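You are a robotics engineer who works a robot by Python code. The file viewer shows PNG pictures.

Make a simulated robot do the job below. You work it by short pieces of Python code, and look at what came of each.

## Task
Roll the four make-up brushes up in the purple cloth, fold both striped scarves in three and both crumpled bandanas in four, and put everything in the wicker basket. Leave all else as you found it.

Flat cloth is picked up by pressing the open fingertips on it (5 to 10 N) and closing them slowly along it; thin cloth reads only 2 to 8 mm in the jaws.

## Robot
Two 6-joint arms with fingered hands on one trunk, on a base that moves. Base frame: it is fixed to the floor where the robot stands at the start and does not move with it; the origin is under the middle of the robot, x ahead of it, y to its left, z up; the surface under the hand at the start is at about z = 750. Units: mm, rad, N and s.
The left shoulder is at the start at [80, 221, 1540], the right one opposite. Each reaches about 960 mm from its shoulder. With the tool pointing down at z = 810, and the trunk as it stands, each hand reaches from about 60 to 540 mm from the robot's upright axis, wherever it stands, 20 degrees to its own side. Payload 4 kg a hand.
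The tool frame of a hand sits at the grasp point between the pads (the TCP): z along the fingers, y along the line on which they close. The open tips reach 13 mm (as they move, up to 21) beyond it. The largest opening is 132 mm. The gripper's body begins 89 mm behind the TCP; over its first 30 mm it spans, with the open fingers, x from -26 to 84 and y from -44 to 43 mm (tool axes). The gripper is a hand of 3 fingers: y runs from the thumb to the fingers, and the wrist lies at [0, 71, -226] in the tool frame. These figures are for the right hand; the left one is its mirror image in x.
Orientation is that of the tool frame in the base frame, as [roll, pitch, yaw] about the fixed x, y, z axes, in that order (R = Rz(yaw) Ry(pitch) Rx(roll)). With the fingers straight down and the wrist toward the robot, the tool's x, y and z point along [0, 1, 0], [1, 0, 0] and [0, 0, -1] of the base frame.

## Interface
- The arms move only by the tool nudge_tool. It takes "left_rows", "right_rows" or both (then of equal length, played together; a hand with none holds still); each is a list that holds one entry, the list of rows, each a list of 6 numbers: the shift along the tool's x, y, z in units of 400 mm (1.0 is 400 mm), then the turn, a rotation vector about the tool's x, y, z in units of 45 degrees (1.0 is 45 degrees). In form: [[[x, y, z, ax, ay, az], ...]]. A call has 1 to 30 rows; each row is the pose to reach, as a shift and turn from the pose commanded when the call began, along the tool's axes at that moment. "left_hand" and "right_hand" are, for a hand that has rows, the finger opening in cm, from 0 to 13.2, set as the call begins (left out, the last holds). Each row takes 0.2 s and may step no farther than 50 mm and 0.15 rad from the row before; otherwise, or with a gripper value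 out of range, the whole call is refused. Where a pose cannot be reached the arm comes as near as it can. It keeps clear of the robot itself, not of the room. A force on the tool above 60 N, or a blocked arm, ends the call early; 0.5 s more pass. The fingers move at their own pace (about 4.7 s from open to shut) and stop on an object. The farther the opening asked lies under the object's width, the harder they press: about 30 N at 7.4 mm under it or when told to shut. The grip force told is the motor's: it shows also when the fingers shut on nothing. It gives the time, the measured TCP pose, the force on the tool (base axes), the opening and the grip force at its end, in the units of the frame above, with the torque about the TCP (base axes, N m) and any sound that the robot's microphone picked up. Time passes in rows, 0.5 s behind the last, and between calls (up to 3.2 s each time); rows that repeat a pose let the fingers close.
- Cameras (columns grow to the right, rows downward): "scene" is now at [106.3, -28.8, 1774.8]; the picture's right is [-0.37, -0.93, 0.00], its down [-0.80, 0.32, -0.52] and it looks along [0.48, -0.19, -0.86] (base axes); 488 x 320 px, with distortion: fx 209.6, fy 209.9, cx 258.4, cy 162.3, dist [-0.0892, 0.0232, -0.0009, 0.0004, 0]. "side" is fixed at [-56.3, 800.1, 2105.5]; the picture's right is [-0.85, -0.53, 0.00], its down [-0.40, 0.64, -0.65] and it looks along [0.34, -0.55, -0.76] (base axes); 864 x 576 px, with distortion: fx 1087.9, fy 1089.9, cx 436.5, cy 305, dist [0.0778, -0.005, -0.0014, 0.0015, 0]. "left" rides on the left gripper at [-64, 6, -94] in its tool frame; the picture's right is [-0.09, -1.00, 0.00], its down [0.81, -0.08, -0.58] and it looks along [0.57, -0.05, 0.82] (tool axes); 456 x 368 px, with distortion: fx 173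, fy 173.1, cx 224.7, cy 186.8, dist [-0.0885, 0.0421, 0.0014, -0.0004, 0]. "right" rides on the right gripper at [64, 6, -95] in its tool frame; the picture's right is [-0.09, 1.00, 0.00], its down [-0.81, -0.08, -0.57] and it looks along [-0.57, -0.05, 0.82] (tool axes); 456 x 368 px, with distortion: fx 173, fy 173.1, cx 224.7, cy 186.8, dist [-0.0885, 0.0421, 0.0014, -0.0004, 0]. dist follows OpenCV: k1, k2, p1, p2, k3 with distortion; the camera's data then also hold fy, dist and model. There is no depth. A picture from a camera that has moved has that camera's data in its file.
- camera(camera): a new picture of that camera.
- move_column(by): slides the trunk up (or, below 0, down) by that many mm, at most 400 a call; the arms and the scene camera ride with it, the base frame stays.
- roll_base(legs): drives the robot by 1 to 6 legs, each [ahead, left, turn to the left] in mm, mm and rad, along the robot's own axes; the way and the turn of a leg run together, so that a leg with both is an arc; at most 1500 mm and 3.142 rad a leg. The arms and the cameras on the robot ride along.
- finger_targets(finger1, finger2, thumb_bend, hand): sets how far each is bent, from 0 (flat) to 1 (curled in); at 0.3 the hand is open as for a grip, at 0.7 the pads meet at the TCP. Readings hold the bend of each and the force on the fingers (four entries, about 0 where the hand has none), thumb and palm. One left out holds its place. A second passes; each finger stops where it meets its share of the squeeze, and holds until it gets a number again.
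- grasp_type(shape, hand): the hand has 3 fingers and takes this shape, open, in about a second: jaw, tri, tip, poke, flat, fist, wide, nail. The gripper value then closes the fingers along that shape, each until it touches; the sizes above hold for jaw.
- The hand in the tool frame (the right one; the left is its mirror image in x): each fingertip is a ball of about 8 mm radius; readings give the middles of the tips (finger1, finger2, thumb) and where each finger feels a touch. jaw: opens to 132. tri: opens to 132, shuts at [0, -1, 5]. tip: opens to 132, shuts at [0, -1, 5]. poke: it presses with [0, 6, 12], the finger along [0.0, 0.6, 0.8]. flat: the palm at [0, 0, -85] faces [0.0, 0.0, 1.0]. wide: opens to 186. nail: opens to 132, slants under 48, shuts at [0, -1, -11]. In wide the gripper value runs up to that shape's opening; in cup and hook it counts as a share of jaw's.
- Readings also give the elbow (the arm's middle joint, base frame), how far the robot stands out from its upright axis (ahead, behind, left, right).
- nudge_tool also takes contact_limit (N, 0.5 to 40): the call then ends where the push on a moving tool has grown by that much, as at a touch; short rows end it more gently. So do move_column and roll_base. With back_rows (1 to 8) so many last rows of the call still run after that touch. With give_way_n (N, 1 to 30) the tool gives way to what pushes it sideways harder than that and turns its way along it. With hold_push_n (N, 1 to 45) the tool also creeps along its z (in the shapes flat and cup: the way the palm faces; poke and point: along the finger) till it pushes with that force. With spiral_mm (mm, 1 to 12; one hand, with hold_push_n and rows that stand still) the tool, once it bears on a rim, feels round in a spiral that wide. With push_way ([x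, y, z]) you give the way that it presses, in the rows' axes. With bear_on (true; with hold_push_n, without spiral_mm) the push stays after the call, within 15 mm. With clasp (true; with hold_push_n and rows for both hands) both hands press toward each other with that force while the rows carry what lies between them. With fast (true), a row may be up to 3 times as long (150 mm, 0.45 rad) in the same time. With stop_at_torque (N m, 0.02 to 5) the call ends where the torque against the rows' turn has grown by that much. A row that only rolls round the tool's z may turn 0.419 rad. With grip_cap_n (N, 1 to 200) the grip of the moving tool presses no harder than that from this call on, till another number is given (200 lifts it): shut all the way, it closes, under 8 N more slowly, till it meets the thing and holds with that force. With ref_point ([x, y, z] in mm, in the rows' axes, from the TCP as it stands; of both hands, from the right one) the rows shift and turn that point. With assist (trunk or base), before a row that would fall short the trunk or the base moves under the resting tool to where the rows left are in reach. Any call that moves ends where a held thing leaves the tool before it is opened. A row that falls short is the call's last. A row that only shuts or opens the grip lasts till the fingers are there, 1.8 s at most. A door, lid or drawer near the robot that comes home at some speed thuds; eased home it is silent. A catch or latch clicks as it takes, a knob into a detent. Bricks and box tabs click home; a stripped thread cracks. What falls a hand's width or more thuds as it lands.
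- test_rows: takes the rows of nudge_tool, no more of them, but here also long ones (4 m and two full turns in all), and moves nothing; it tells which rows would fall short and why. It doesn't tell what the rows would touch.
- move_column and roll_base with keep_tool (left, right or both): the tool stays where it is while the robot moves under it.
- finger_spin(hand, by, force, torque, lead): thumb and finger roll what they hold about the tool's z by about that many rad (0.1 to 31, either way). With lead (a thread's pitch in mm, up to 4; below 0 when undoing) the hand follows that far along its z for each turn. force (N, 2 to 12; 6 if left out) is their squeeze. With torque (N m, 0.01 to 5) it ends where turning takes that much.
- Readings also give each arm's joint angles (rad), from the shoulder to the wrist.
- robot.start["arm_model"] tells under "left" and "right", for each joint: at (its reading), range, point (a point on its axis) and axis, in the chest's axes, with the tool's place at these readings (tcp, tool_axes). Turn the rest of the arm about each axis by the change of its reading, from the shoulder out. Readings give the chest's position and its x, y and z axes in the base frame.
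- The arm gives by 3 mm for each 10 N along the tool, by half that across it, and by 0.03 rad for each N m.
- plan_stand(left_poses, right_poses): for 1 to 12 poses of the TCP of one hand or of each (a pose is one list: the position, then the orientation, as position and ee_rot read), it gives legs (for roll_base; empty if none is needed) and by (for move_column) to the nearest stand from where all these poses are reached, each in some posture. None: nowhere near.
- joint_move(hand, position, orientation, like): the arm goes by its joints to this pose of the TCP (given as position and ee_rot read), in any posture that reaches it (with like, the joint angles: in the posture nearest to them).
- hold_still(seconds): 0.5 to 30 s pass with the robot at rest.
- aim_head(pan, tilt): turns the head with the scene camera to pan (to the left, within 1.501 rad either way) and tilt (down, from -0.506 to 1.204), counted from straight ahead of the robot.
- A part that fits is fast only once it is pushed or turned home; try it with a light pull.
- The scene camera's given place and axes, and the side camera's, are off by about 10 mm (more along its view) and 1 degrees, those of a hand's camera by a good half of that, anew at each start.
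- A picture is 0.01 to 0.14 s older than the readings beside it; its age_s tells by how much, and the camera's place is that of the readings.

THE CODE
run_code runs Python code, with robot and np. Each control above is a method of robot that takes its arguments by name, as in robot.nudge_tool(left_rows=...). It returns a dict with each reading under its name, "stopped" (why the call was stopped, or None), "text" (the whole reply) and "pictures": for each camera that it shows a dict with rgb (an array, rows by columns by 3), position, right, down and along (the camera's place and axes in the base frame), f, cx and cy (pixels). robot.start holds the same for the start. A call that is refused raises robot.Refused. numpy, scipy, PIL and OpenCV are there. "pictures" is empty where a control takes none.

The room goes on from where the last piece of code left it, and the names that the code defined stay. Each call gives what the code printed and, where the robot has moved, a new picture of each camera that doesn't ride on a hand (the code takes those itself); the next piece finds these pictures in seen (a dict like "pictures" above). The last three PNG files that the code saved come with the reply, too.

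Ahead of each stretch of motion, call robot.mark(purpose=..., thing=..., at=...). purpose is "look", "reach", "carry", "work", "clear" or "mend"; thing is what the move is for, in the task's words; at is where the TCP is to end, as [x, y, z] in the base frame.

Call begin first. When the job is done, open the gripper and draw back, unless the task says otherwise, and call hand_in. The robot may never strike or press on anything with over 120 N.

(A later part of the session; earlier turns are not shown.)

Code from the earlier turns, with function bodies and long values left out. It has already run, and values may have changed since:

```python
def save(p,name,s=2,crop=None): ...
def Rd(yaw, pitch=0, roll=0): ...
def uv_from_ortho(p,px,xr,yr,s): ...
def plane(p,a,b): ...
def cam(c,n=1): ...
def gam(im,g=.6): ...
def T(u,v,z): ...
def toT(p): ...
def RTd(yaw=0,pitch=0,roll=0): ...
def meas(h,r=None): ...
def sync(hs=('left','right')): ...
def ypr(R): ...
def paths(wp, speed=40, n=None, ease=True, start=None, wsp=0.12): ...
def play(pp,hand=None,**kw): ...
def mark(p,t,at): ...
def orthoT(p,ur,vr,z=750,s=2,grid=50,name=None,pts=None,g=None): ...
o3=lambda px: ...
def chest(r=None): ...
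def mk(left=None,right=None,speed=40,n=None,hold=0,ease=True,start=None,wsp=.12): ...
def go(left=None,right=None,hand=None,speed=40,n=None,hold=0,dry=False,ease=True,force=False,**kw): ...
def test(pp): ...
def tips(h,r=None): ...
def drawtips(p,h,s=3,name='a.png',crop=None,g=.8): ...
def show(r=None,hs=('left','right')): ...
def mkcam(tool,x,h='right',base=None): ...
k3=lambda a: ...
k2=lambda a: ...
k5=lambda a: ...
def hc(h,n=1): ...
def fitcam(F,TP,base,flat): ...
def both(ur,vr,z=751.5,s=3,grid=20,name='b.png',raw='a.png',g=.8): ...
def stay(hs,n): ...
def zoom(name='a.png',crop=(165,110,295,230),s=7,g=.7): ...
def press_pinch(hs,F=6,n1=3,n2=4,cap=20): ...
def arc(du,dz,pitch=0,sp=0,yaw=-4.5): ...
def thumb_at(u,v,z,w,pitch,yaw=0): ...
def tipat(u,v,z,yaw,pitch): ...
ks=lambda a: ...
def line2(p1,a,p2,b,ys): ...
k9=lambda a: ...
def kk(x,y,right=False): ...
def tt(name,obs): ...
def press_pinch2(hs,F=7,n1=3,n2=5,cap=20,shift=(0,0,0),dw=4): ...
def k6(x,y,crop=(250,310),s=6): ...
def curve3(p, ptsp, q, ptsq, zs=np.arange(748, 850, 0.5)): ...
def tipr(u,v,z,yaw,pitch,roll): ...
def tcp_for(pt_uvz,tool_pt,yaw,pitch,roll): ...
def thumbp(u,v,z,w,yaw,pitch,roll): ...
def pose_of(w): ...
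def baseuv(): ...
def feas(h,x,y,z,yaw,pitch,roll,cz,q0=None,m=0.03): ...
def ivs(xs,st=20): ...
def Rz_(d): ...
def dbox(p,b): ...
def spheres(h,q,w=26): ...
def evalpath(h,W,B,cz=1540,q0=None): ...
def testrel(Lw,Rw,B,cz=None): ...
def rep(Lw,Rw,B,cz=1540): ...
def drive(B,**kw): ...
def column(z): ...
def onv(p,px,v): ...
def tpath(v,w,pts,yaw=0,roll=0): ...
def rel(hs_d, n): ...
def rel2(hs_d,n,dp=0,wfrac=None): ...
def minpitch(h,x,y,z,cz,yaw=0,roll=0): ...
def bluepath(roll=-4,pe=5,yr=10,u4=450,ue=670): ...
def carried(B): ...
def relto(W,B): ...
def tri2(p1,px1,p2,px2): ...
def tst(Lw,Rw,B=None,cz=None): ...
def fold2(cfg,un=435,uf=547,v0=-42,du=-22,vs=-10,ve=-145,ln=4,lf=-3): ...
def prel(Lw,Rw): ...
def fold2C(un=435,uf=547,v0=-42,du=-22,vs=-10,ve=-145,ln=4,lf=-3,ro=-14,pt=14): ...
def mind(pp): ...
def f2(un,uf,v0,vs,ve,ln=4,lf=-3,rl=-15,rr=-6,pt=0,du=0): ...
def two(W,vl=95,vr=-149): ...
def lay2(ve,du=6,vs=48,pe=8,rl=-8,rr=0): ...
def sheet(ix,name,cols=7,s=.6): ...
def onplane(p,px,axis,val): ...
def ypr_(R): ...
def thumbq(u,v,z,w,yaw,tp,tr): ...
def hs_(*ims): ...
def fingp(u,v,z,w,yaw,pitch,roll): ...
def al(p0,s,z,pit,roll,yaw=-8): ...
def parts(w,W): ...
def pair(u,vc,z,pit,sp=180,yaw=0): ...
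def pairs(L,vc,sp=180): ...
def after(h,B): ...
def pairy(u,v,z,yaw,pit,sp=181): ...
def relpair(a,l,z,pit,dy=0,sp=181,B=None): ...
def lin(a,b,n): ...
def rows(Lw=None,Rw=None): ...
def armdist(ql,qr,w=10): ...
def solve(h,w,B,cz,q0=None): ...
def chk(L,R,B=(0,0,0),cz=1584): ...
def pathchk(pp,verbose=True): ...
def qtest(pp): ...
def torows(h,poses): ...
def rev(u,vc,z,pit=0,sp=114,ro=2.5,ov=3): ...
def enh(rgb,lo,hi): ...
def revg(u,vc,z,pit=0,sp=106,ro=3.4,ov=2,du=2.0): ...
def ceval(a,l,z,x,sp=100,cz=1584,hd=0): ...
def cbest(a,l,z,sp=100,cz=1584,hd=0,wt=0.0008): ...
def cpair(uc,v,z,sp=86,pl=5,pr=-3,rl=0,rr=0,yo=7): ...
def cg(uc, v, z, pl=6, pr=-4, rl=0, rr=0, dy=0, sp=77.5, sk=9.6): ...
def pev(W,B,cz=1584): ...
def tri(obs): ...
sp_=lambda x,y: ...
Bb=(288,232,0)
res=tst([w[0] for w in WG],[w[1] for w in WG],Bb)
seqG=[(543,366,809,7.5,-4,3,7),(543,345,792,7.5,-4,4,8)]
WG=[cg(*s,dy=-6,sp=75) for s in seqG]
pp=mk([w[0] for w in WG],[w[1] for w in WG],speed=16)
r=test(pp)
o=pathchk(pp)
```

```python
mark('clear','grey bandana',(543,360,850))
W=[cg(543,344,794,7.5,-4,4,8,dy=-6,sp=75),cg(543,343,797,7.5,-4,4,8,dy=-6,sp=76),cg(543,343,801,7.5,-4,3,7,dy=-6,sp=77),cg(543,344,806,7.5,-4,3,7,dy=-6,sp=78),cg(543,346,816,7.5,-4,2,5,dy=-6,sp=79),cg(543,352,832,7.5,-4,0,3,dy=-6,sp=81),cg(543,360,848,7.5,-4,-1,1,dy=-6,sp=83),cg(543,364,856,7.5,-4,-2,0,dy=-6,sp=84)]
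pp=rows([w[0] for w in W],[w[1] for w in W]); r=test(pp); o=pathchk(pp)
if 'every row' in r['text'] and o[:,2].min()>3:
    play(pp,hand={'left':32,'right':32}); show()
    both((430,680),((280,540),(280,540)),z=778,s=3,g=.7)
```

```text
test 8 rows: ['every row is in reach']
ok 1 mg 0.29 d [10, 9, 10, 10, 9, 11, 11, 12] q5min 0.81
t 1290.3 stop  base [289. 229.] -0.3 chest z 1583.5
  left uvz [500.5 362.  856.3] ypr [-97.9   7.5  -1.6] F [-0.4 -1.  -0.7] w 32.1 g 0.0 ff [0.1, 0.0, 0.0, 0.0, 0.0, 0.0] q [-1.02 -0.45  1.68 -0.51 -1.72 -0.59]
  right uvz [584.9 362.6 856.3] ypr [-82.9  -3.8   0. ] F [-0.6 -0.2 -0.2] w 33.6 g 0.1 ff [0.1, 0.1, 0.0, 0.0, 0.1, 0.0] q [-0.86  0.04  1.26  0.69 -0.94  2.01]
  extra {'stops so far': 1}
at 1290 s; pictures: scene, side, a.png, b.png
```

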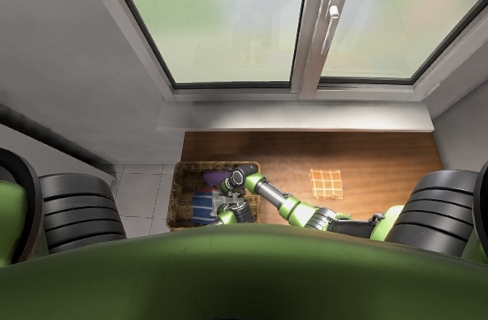

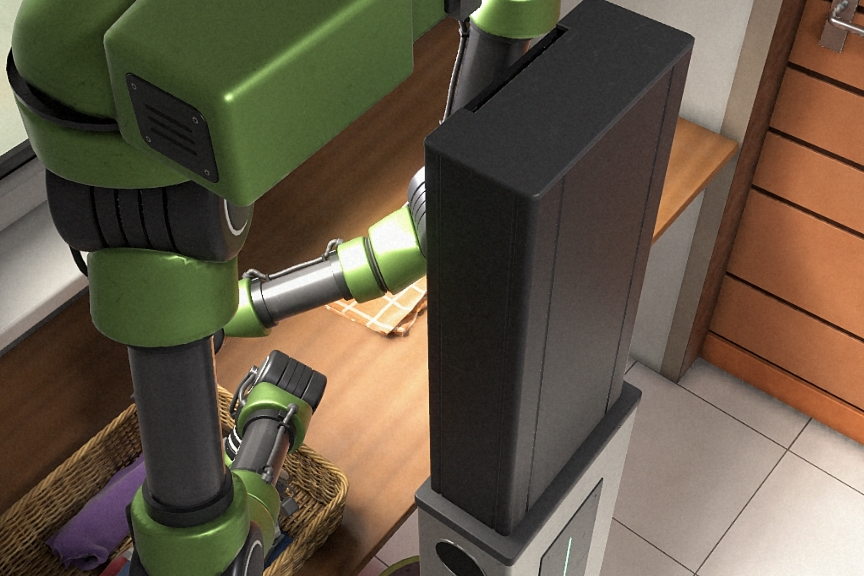

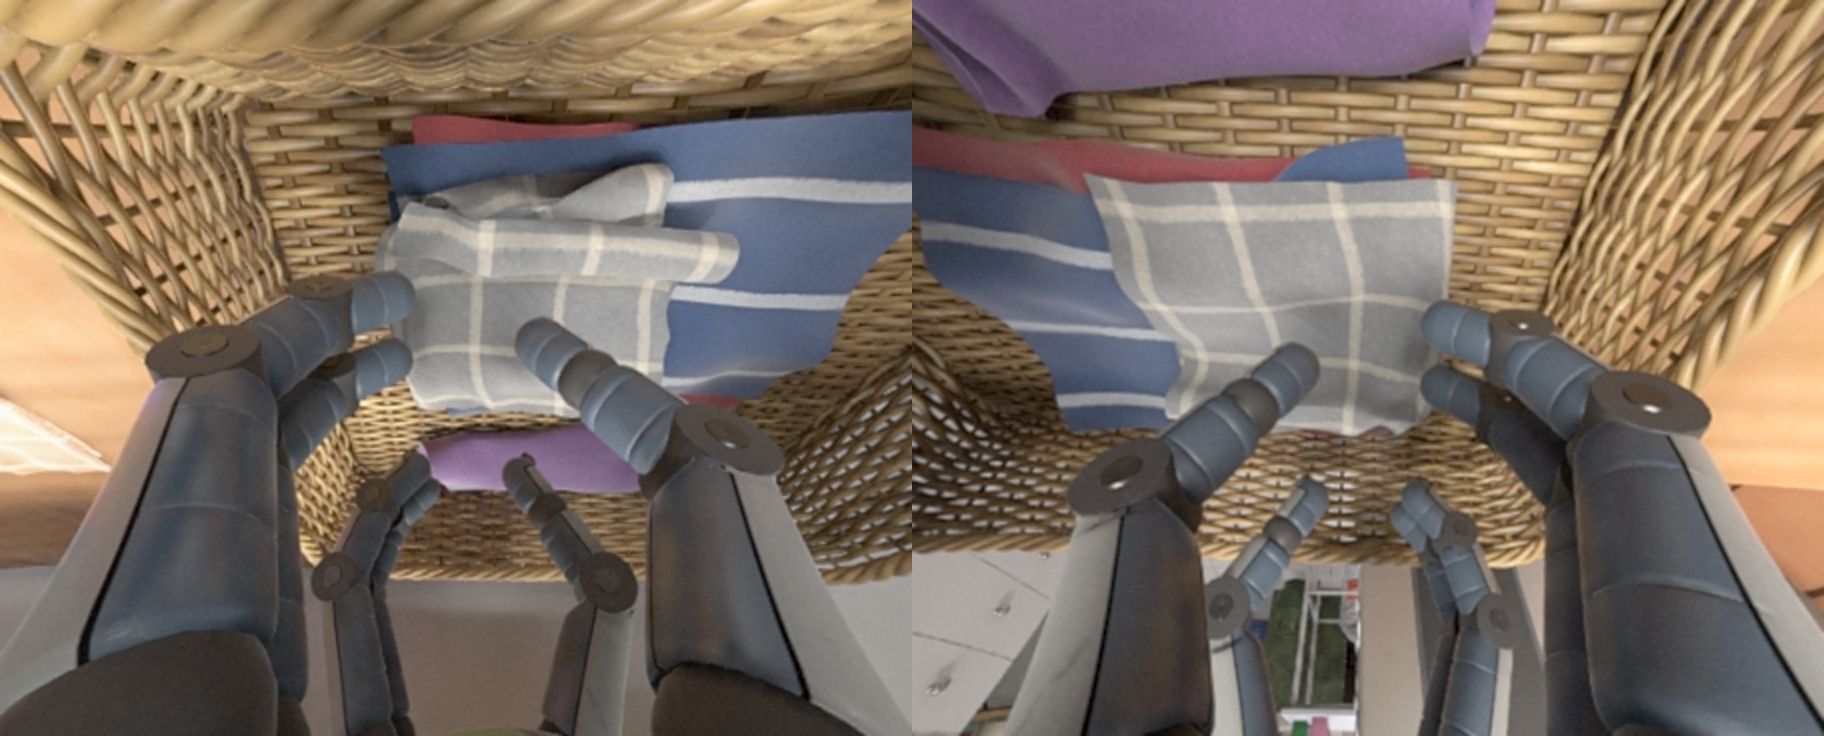

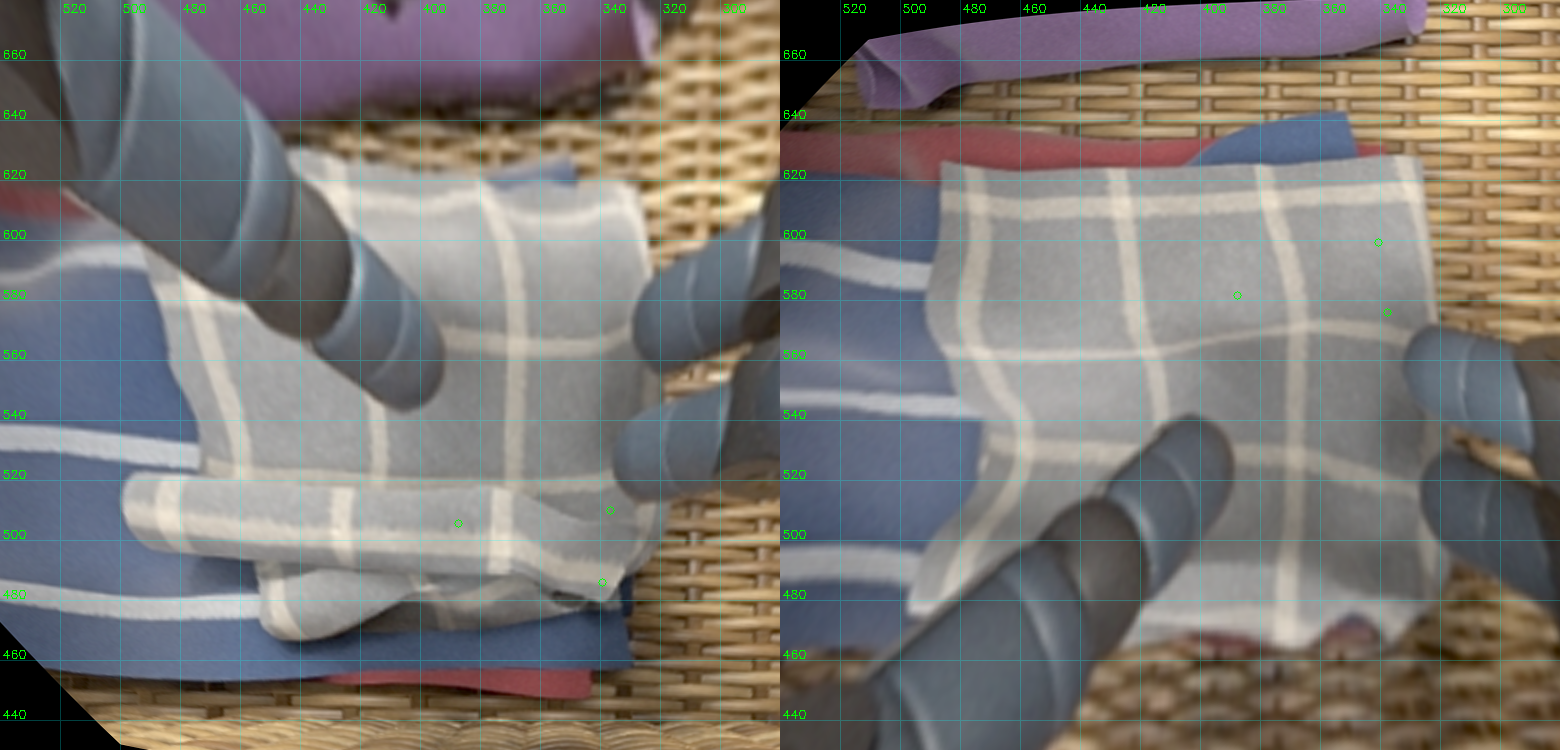

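```python
p=cam('side',6); orthoT(p,(540,800),(-240,20),757,4,20,'b.png')
for B,cz in [((320,-285,0),1584),((320,-285,0),1560),((320,-285,0),1545),((305,-285,0),1545),((320,-270,0),1560)]:
    Wc=[cpair(600,-157,860,95,6,-3,-3,-3,5),cpair(660,-157,800,95,5,-3,0,0,5),cpair(660,-157,760,95,5,-3,0,0,5)]
    print(B,cz,[pev(w,B,cz) for w in Wc[1:]],tst([w[0] for w in Wc],[w[1] for w in Wc],B,cz))
```

```text
(320, -285, 0) 1584 [(np.float64(0.48), np.float64(0.58), 2, 'wr-fa2', np.float64(0.78)), (np.float64(0.59), -1, 6, 'wr-wr', np.float64(0.68))] ['right hand would fall short: row 3 (row 3: the arm is stretched; short by 15.0 mm and 0.0 rad; the last pose is in reach with the trunk moved by -100.']
(320, -285, 0) 1560 [(np.float64(0.42), np.float64(0.79), -6, 'wr-fa2', np.float64(0.87)), (np.float64(0.52), np.float64(0.31), 12, 'wr-fa2', np.float64(0.7))] ['every row is in reach']
(320, -285, 0) 1545 [(np.float64(0.38), np.float64(0.89), -10, 'wr-fa2', np.float64(0.92)), (np.float64(0.48), np.float64(0.56), 2, 'wr-fa2', np.float64(0.78))] ['every row is in reach']
(305, -285, 0) 1545 [(np.float64(0.4), np.float64(0.82), -11, 'wr-fa2', np.float64(0.92)), (np.float64(0.5), np.float64(0.44), 4, 'wr-fa2', np.float64(0.76))] ['every row is in reach']
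(320, -270, 0) 1560 [(np.float64(0.39), np.float64(0.84), -9, 'wr-fa2', np.float64(0.9)), (np.float64(0.5), np.float64(0.46), 5, 'wr-fa2', np.float64(0.75))] ['every row is in reach']
at 1290 s; pictures: scene, side, b.png
```

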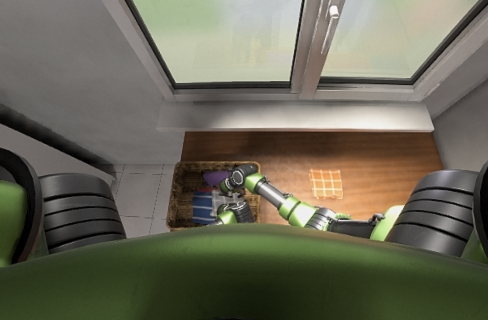

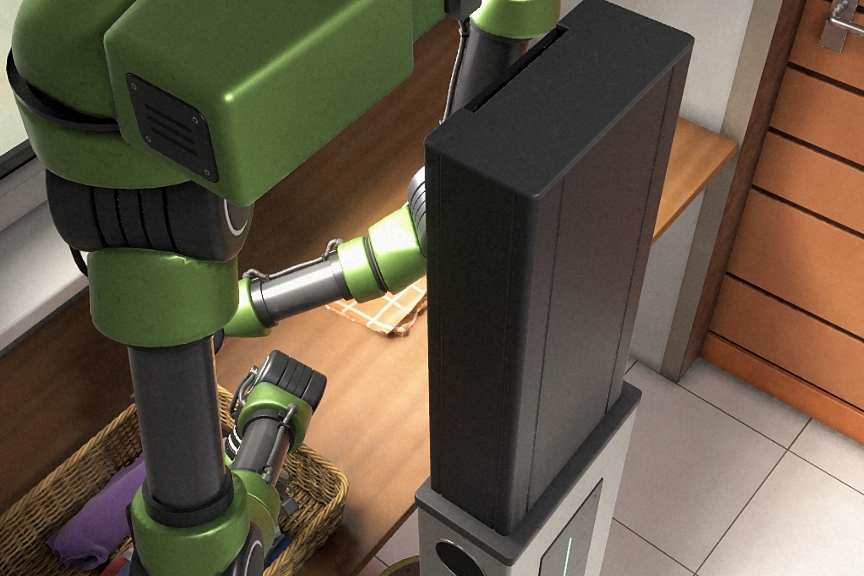

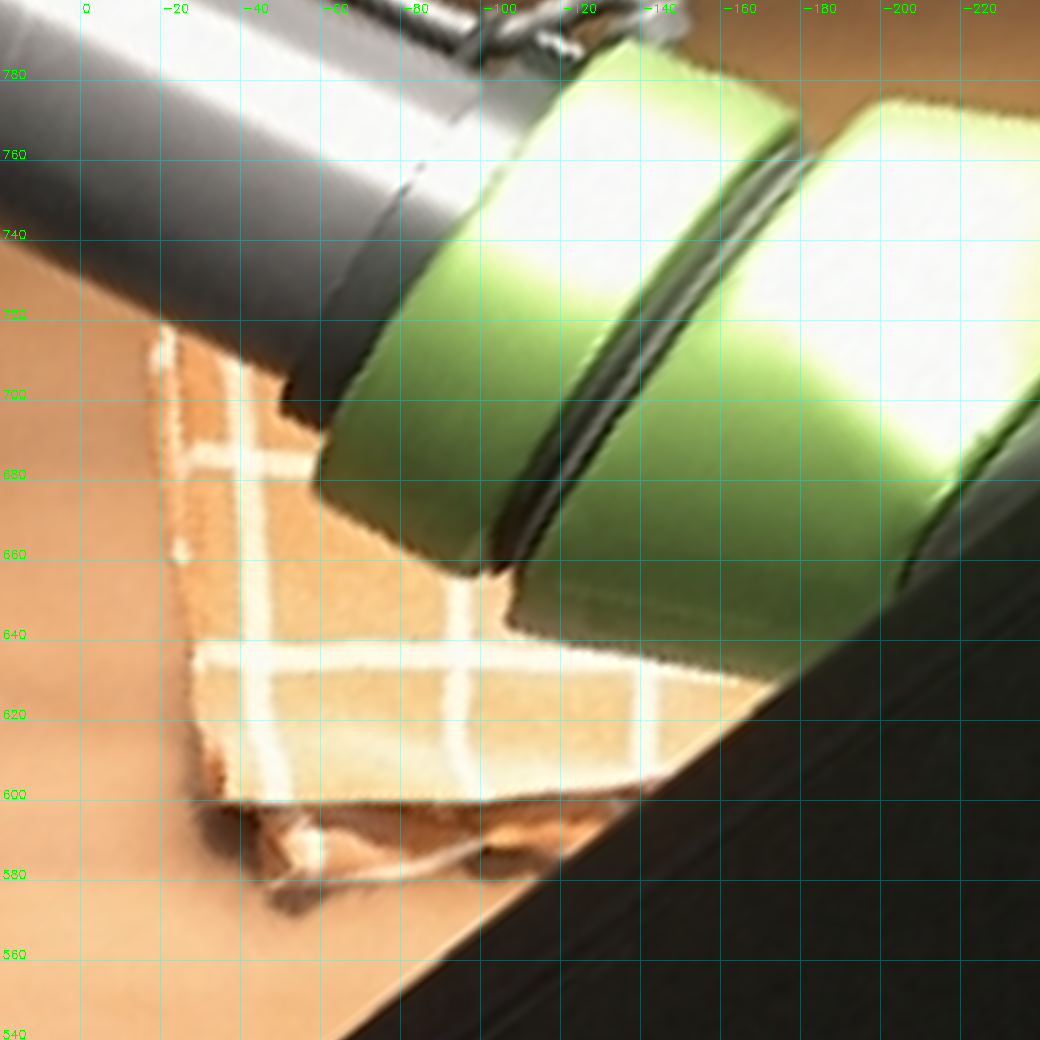

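```python
for B,cz in [((320,-320,0),1545),((320,-335,0),1535),((315,-330,8),1545),((315,-345,12),1545),((320,-320,8),1555)]:
    Wc=[cpair(610,-157,850,95,6,-3,-6,-2,5),cpair(660,-157,805,95,5,-3,-3,0,5),cpair(660,-157,772,95,5,-3,0,0,5),cpair(660,-157,760,95,5,-3,0,0,5)]
    print(B,cz,[pev(w,B,cz)[:4] for w in Wc],tst([w[0] for w in Wc],[w[1] for w in Wc],B,cz))
```

```text
(320, -320, 0) 1545 [(np.float64(0.41), np.float64(0.88), 14, 'wr-fa2'), (np.float64(0.49), np.float64(0.79), 4, 'wr-fa2'), (np.float64(0.52), np.float64(0.48), 7, 'wr-fa2'), (np.float64(0.55), -1, 14, 'wr-wr')] ['every row is in reach']
(320, -335, 0) 1535 [(np.float64(0.43), np.float64(0.84), 16, 'wr-fa2'), (np.float64(0.51), np.float64(0.79), 6, 'wr-fa2'), (np.float64(0.53), np.float64(0.5), 7, 'wr-fa2'), (np.float64(0.56), np.float64(0.21), 15, 'wr-wr')] ['every row is in reach']
(315, -330, 8) 1545 [(np.float64(0.44), np.float64(0.83), 18, 'wr-fa2'), (np.float64(0.52), np.float64(0.9), 6, 'wr-fa2'), (np.float64(0.56), np.float64(0.66), 6, 'wr-fa2'), (np.float64(0.59), np.float64(0.53), 10, 'wr-fa2')] ['every row is in reach']
(315, -345, 12) 1545 [(np.float64(0.49), np.float64(0.79), 20, 'wr-wr'), (np.float64(0.56), np.float64(0.92), 10, 'wr-fa2'), (np.float64(0.6), np.float64(0.69), 8, 'wr-fa2'), (np.float64(0.63), np.float64(0.57), 12, 'wr-fa2')] ['every row is in reach']
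(320, -320, 8) 1555 [(np.float64(0.44), np.float64(0.85), 18, 'wr-fa2'), (np.float64(0.52), np.float64(0.89), 6, 'wr-fa2'), (np.float64(0.56), np.float64(0.64), 7, 'wr-fa2'), (np.float64(0.59), np.float64(0.51), 11, 'wr-fa2')] ['every row is in reach']
at 1290 s; pictures: scene, side
```

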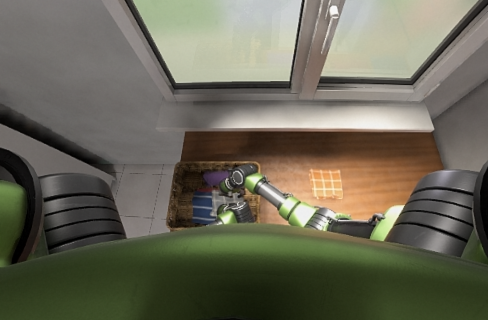

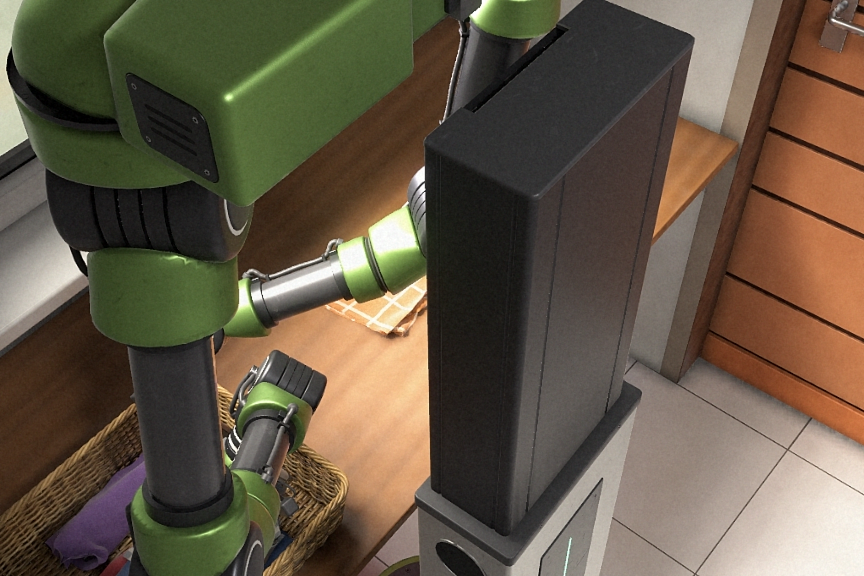

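```python
for B,cz in [((288,-340,0),1520),((288,-365,0),1505),((283,-350,8),1525),((280,-370,12),1525),((280,-390,12),1515)]:
    Wc=[cpair(600,-157,830,95,6,-3,-6,-2,5),cpair(660,-157,800,95,6,-3,-4,0,5),cpair(660,-157,772,95,6,-3,-1,1,5),cpair(660,-157,760,95,6,-3,-1,1,5)]
    print(B,cz,[tuple(float(x) for x in pev(w,B,cz)[:3]) for w in Wc],tst([w[0] for w in Wc],[w[1] for w in Wc],B,cz))
p=cam('side',2); p0=robot.start['pictures']['side']
for px in [(489,429),(500,425),(510,416),(515,403)]: print(onplane(p0,px,2,0),onplane(p0,px,2,15))
```

```text
(288, -340, 0) 1520 [(0.48, 0.9, 13.0), (0.54, 0.68, 7.0), (0.56, 0.37, 11.0), (0.59, -1.0, 16.0)] ['every row is in reach']
(288, -365, 0) 1505 [(0.53, 0.85, 17.0), (0.57, 0.66, 10.0), (0.59, 0.34, 13.0), (0.61, -1.0, 15.0)] ['every row is in reach']
(283, -350, 8) 1525 [(0.51, 0.86, 18.0), (0.57, 0.78, 10.0), (0.6, 0.56, 10.0), (0.63, 0.39, 15.0)] ['every row is in reach']
(280, -370, 12) 1525 [(0.56, 0.82, 20.0), (0.62, 0.78, 13.0), (0.64, 0.55, 13.0), (0.67, 0.38, 18.0)] ['every row is in reach']
(280, -390, 12) 1515 [(0.59, 0.79, 20.0), (0.63, 0.75, 16.0), (0.66, 0.51, 15.0), (0.69, 0.3, 19.0)] ['every row is in reach']
[ 642. -423.    0.] [ 636. -414.   15.]
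[ 628. -447.    0.] [ 622. -439.   15.]
[ 624. -482.    0.] [ 619. -473.   15.]
[ 636. -520.    0.] [ 630. -511.   15.]
at 1290 s; pictures: scene, side
```

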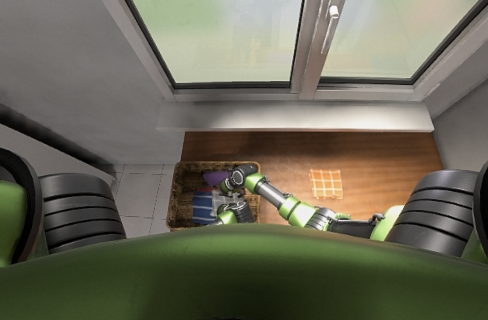

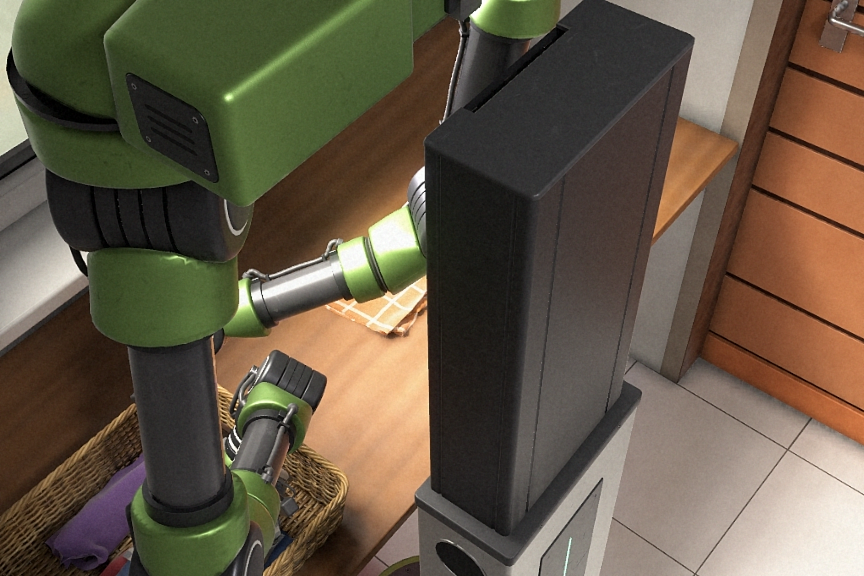

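```python
mark('reach','orange bandana',(660,-157,772))
W=[cpair(552,385,900,95,7,-3,-6,-3,6)]
W=[((W[0][0][0],W[0][0][1]+4)+W[0][0][2:3]+(-101,7,-6),(W[0][1][0],W[0][1][1]-4)+W[0][1][2:3]+(-90,-3,-3))]
pp=mk([w[0] for w in W],[w[1] for w in W],speed=25); r=test(pp); o=pathchk(pp)
if 'every row' in r['text'] and o[:,2].min()>3:
    play(pp,hand={'left':58,'right':58})
    r=drive((280,-350,8)); show(); print(r['stands out'])
    p=cam('side',4); save(p,'c.png',3,(0,400,360,576))
    orthoT(p,(540,800),(-240,20),757,4,20,'b.png')
```

```text
test 4 rows: ['every row is in reach']
ok 1 mg 0.31 d [14, 18, 23, 25] q5min 0.95
t 1295.1 stop  base [ 280. -347.] 8.8 chest z 1583.5
  left uvz [ 473.2 -160.7  900.1] ypr [-92.7   7.7  -4.9] F [-0.7 -1.5  0.1] w 57.1 g 0.0 ff [0.1, 0.0, 0.0, 0.0, 0.1, 0.0] q [-0.87 -0.58  1.9  -0.55 -1.65 -0.79]
  right uvz [ 568.5 -153.8  900.3] ypr [-81.3  -2.5  -3.2] F [-1.1 -0.   0.8] w 58.0 g 0.1 ff [0.1, 0.0, 0.0, 0.0, 0.0, 0.0] q [-0.9   0.05  1.39  0.51 -0.99  2.3 ]
  extra {'stops so far': 1}
[410.0, 290.0, 440.0, 320.0]
at 1295 s; pictures: scene, side, c.png, b.png
```

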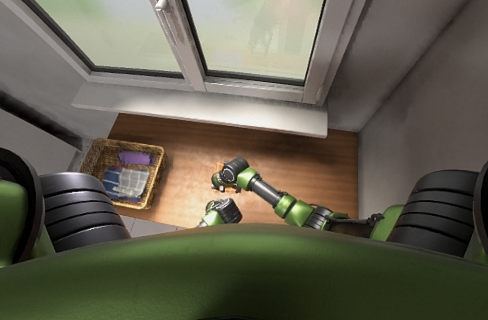

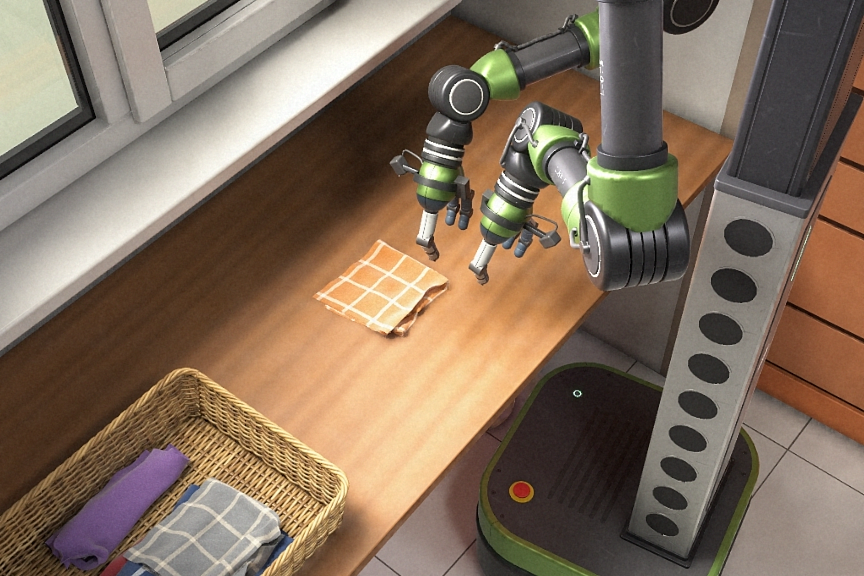

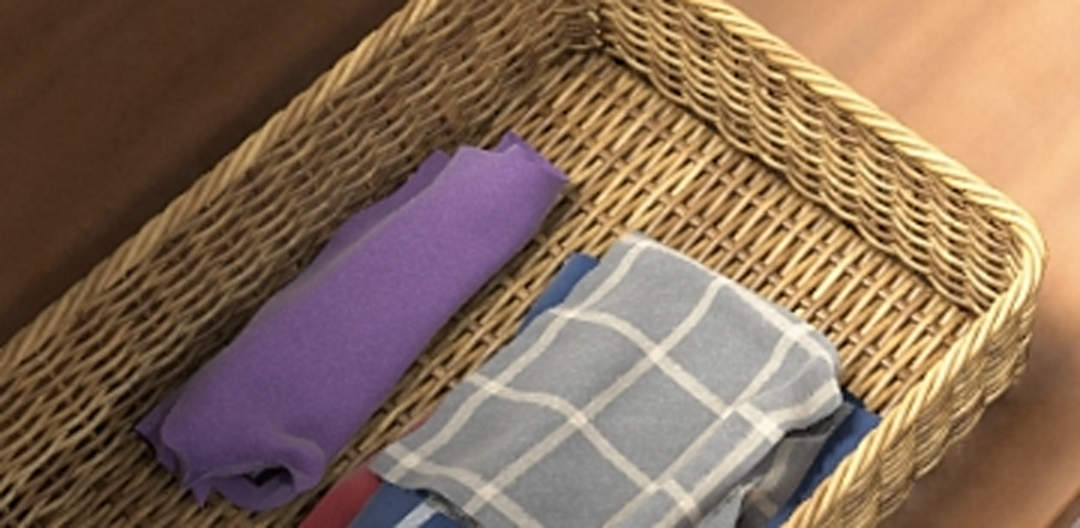

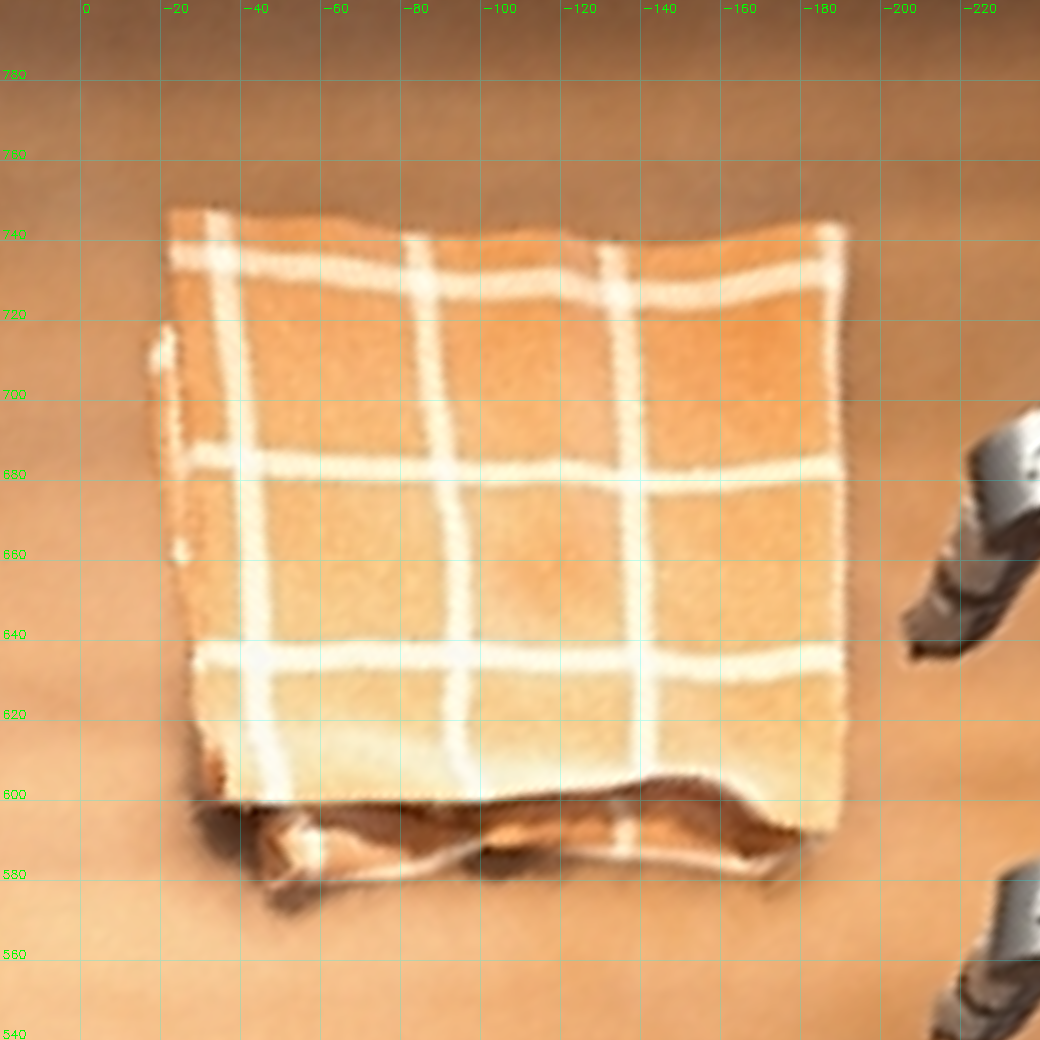

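```python
column(1525)
W=[cpair(600,-157,822,92,6,-3,-5,-2,6),cpair(659,-157,798,86,6,-3.5,-3,0,7)]
pp=mk([w[0] for w in W],[w[1] for w in W],speed=28); r=test(pp); o=pathchk(pp)
if 'every row' in r['text'] and o[:,2].min()>3:
    play(pp); show(); print(toT(tips('left')).round(1),toT(tips('right')).round(1))
    both((560,780),((-240,-60),(-240,-60)),z=757,s=4,g=1.0)
```

```text
test 7 rows: ['every row is in reach']
ok 1 mg 0.38 d [23, 20, 17, 13, 9, 6, 5] q5min 0.91
t 1298.2 stop  base [ 280. -347.] 8.8 chest z 1525.0
  left uvz [ 616.4 -156.8  797.9] ypr [-97.2   5.7  -3.1] F [-1.2 -1.2  0.5] w 57.3 g 0.1 ff [0.0, 0.0, 0.0, 0.0, 0.0, 0.0] q [-0.52 -0.22  1.53 -0.67 -1.43 -1.15]
  right uvz [ 701.9 -157.6  797. ] ypr [-83.   -3.7  -0.3] F [-1.2 -0.   0.8] w 58.0 g 0.1 ff [0.0, 0.0, 0.0, 0.1, 0.0, 0.0] q [-0.63  0.34  0.85  0.75 -0.92  1.86]
  extra {'stops so far': 1}
[[ 600.3 -192.8  793.5]
 [ 624.4 -194.4  795.5]
 [ 622.3 -119.2  792.8]] [[ 718.1 -192.8  791.3]
 [ 693.8 -194.3  793.2]
 [ 696.9 -119.6  792.8]]
at 1298 s; pictures: scene, side, a.png, b.png
```

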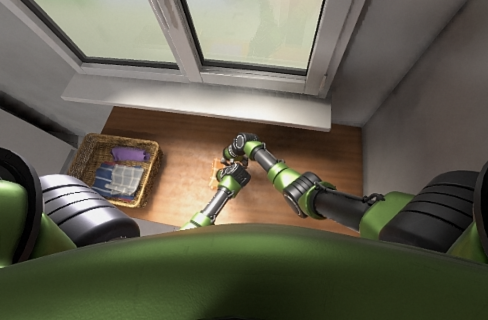

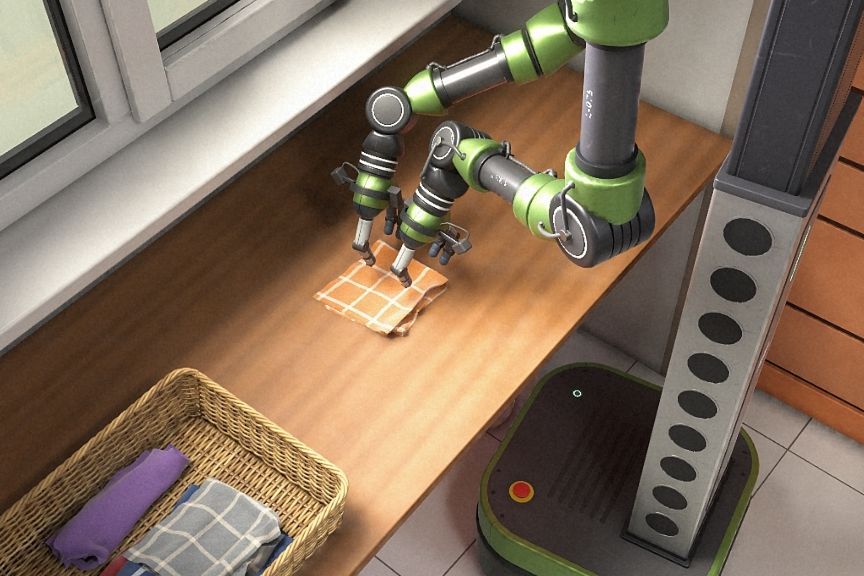

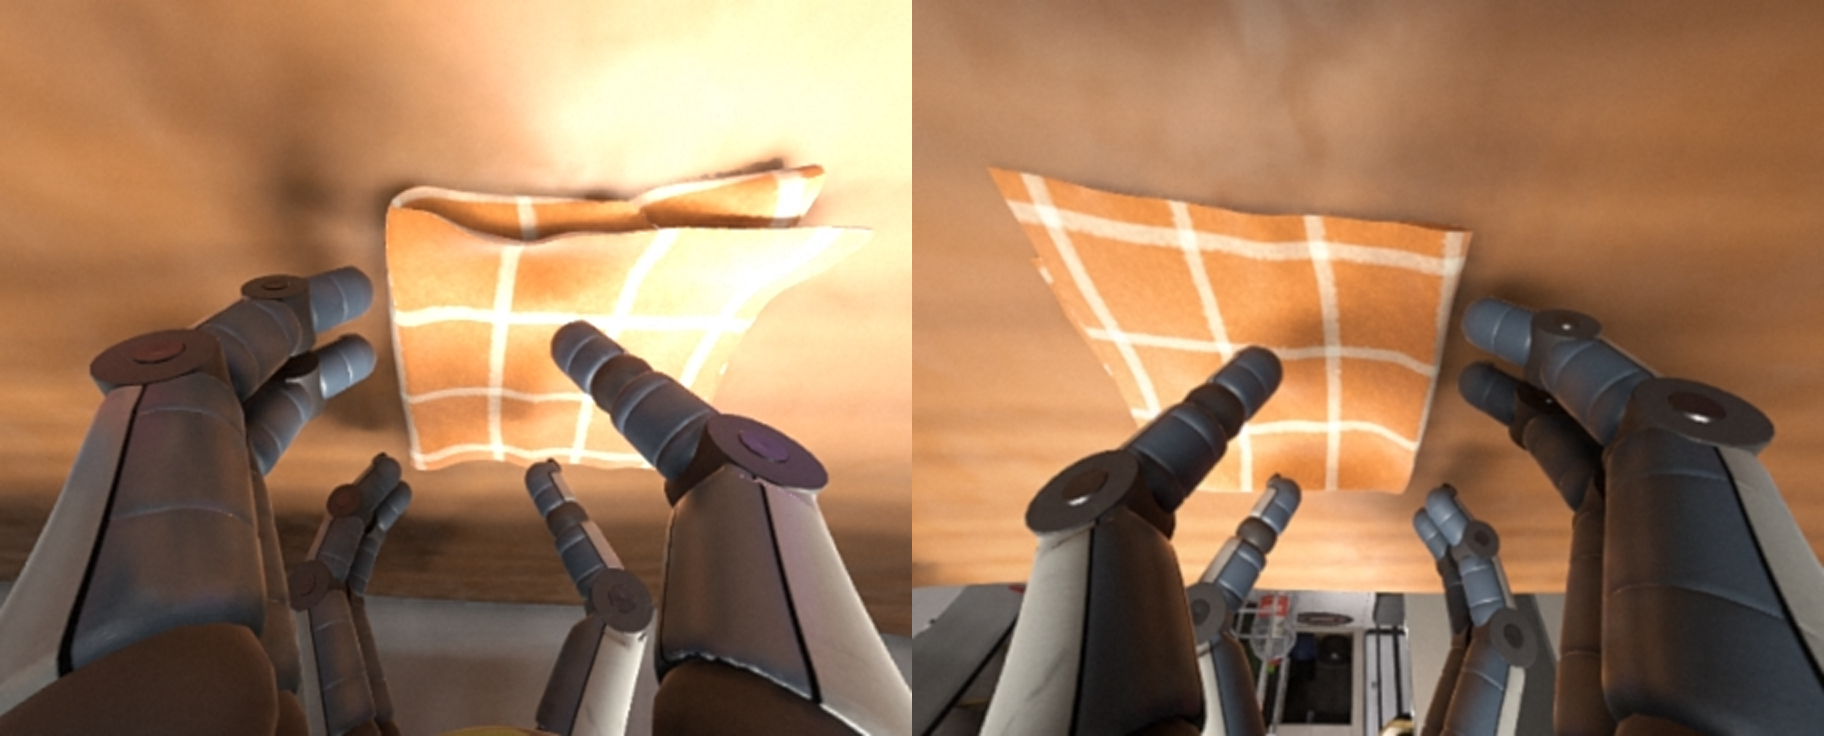

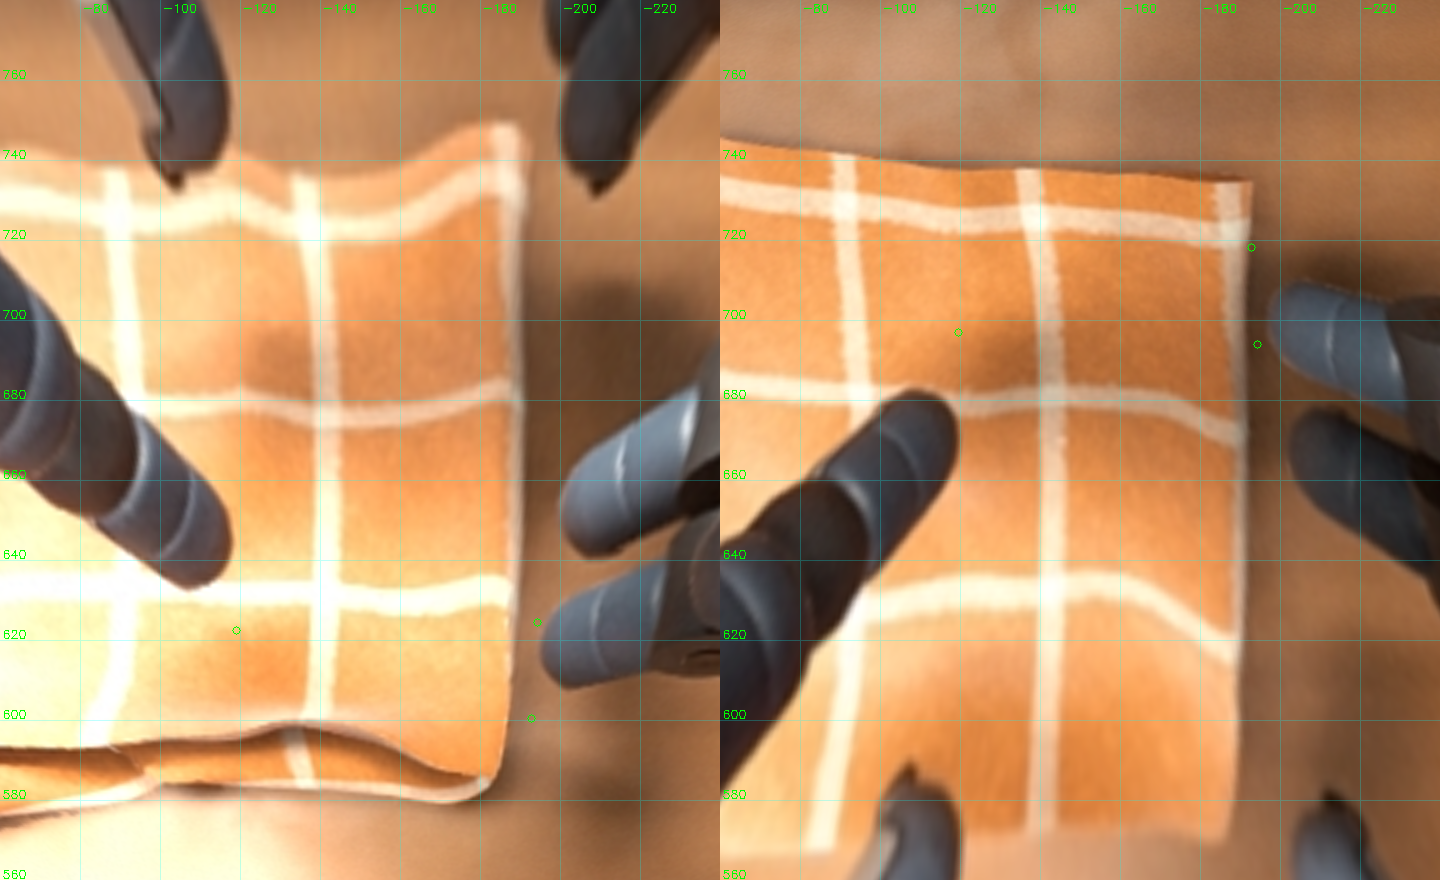

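```python
W=[cpair(659,-162,784,90,6,-3.5,-2,0.3,7),cpair(659,-162.5,772,90,6,-3.5,-0.6,0.4,7)]
pp=mk([w[0] for w in W],[w[1] for w in W],n=4); r=test(pp); o=pathchk(pp)
print(pev(cpair(659,-162.5,763,90,6,-3.5,-0.6,0.4,7),(280,-347,8.8),1525))
if 'every row' in r['text'] and o[:,2].min()>2:
    play(pp); show(); print(toT(tips('left')).round(1),toT(tips('right')).round(1))
    both((560,780),((-240,-60),(-240,-60)),z=757,s=4,g=1.0)
```

```text
test 4 rows: ['every row is in reach']
ok 1 mg 0.58 d [6, 7, 7, 7] q5min 0.83
(np.float64(0.62), np.float64(0.5), 10, 'wr-fa2', np.float64(0.79))
t 1299.5 stop  base [ 280. -347.] 8.8 chest z 1525.0
  left uvz [ 614.3 -162.6  771.6] ypr [-97.2   6.3  -0.6] F [-0.6 -1.1  0.5] w 57.3 g 0.2 ff [0.0, 0.0, 0.0, 0.0, 0.1, 0.0] q [-0.57 -0.18  1.4  -0.71 -1.41 -1.04]
  right uvz [ 704.1 -162.7  771.1] ypr [-82.9  -3.8   0.3] F [-1.  -0.3  0.8] w 58.0 g 0.2 ff [0.0, 0.1, 0.1, 0.0, 0.0, 0.1] q [-0.61  0.4   0.67  0.84 -0.84  1.72]
  extra {'stops so far': 1}
[[ 598.2 -198.3  765.5]
 [ 622.3 -200.   767.6]
 [ 620.2 -124.8  768.1]] [[ 720.3 -197.9  765.1]
 [ 696.  -199.4  767. ]
 [ 699.1 -124.7  767.3]]
at 1300 s; pictures: scene, side, a.png, b.png
```

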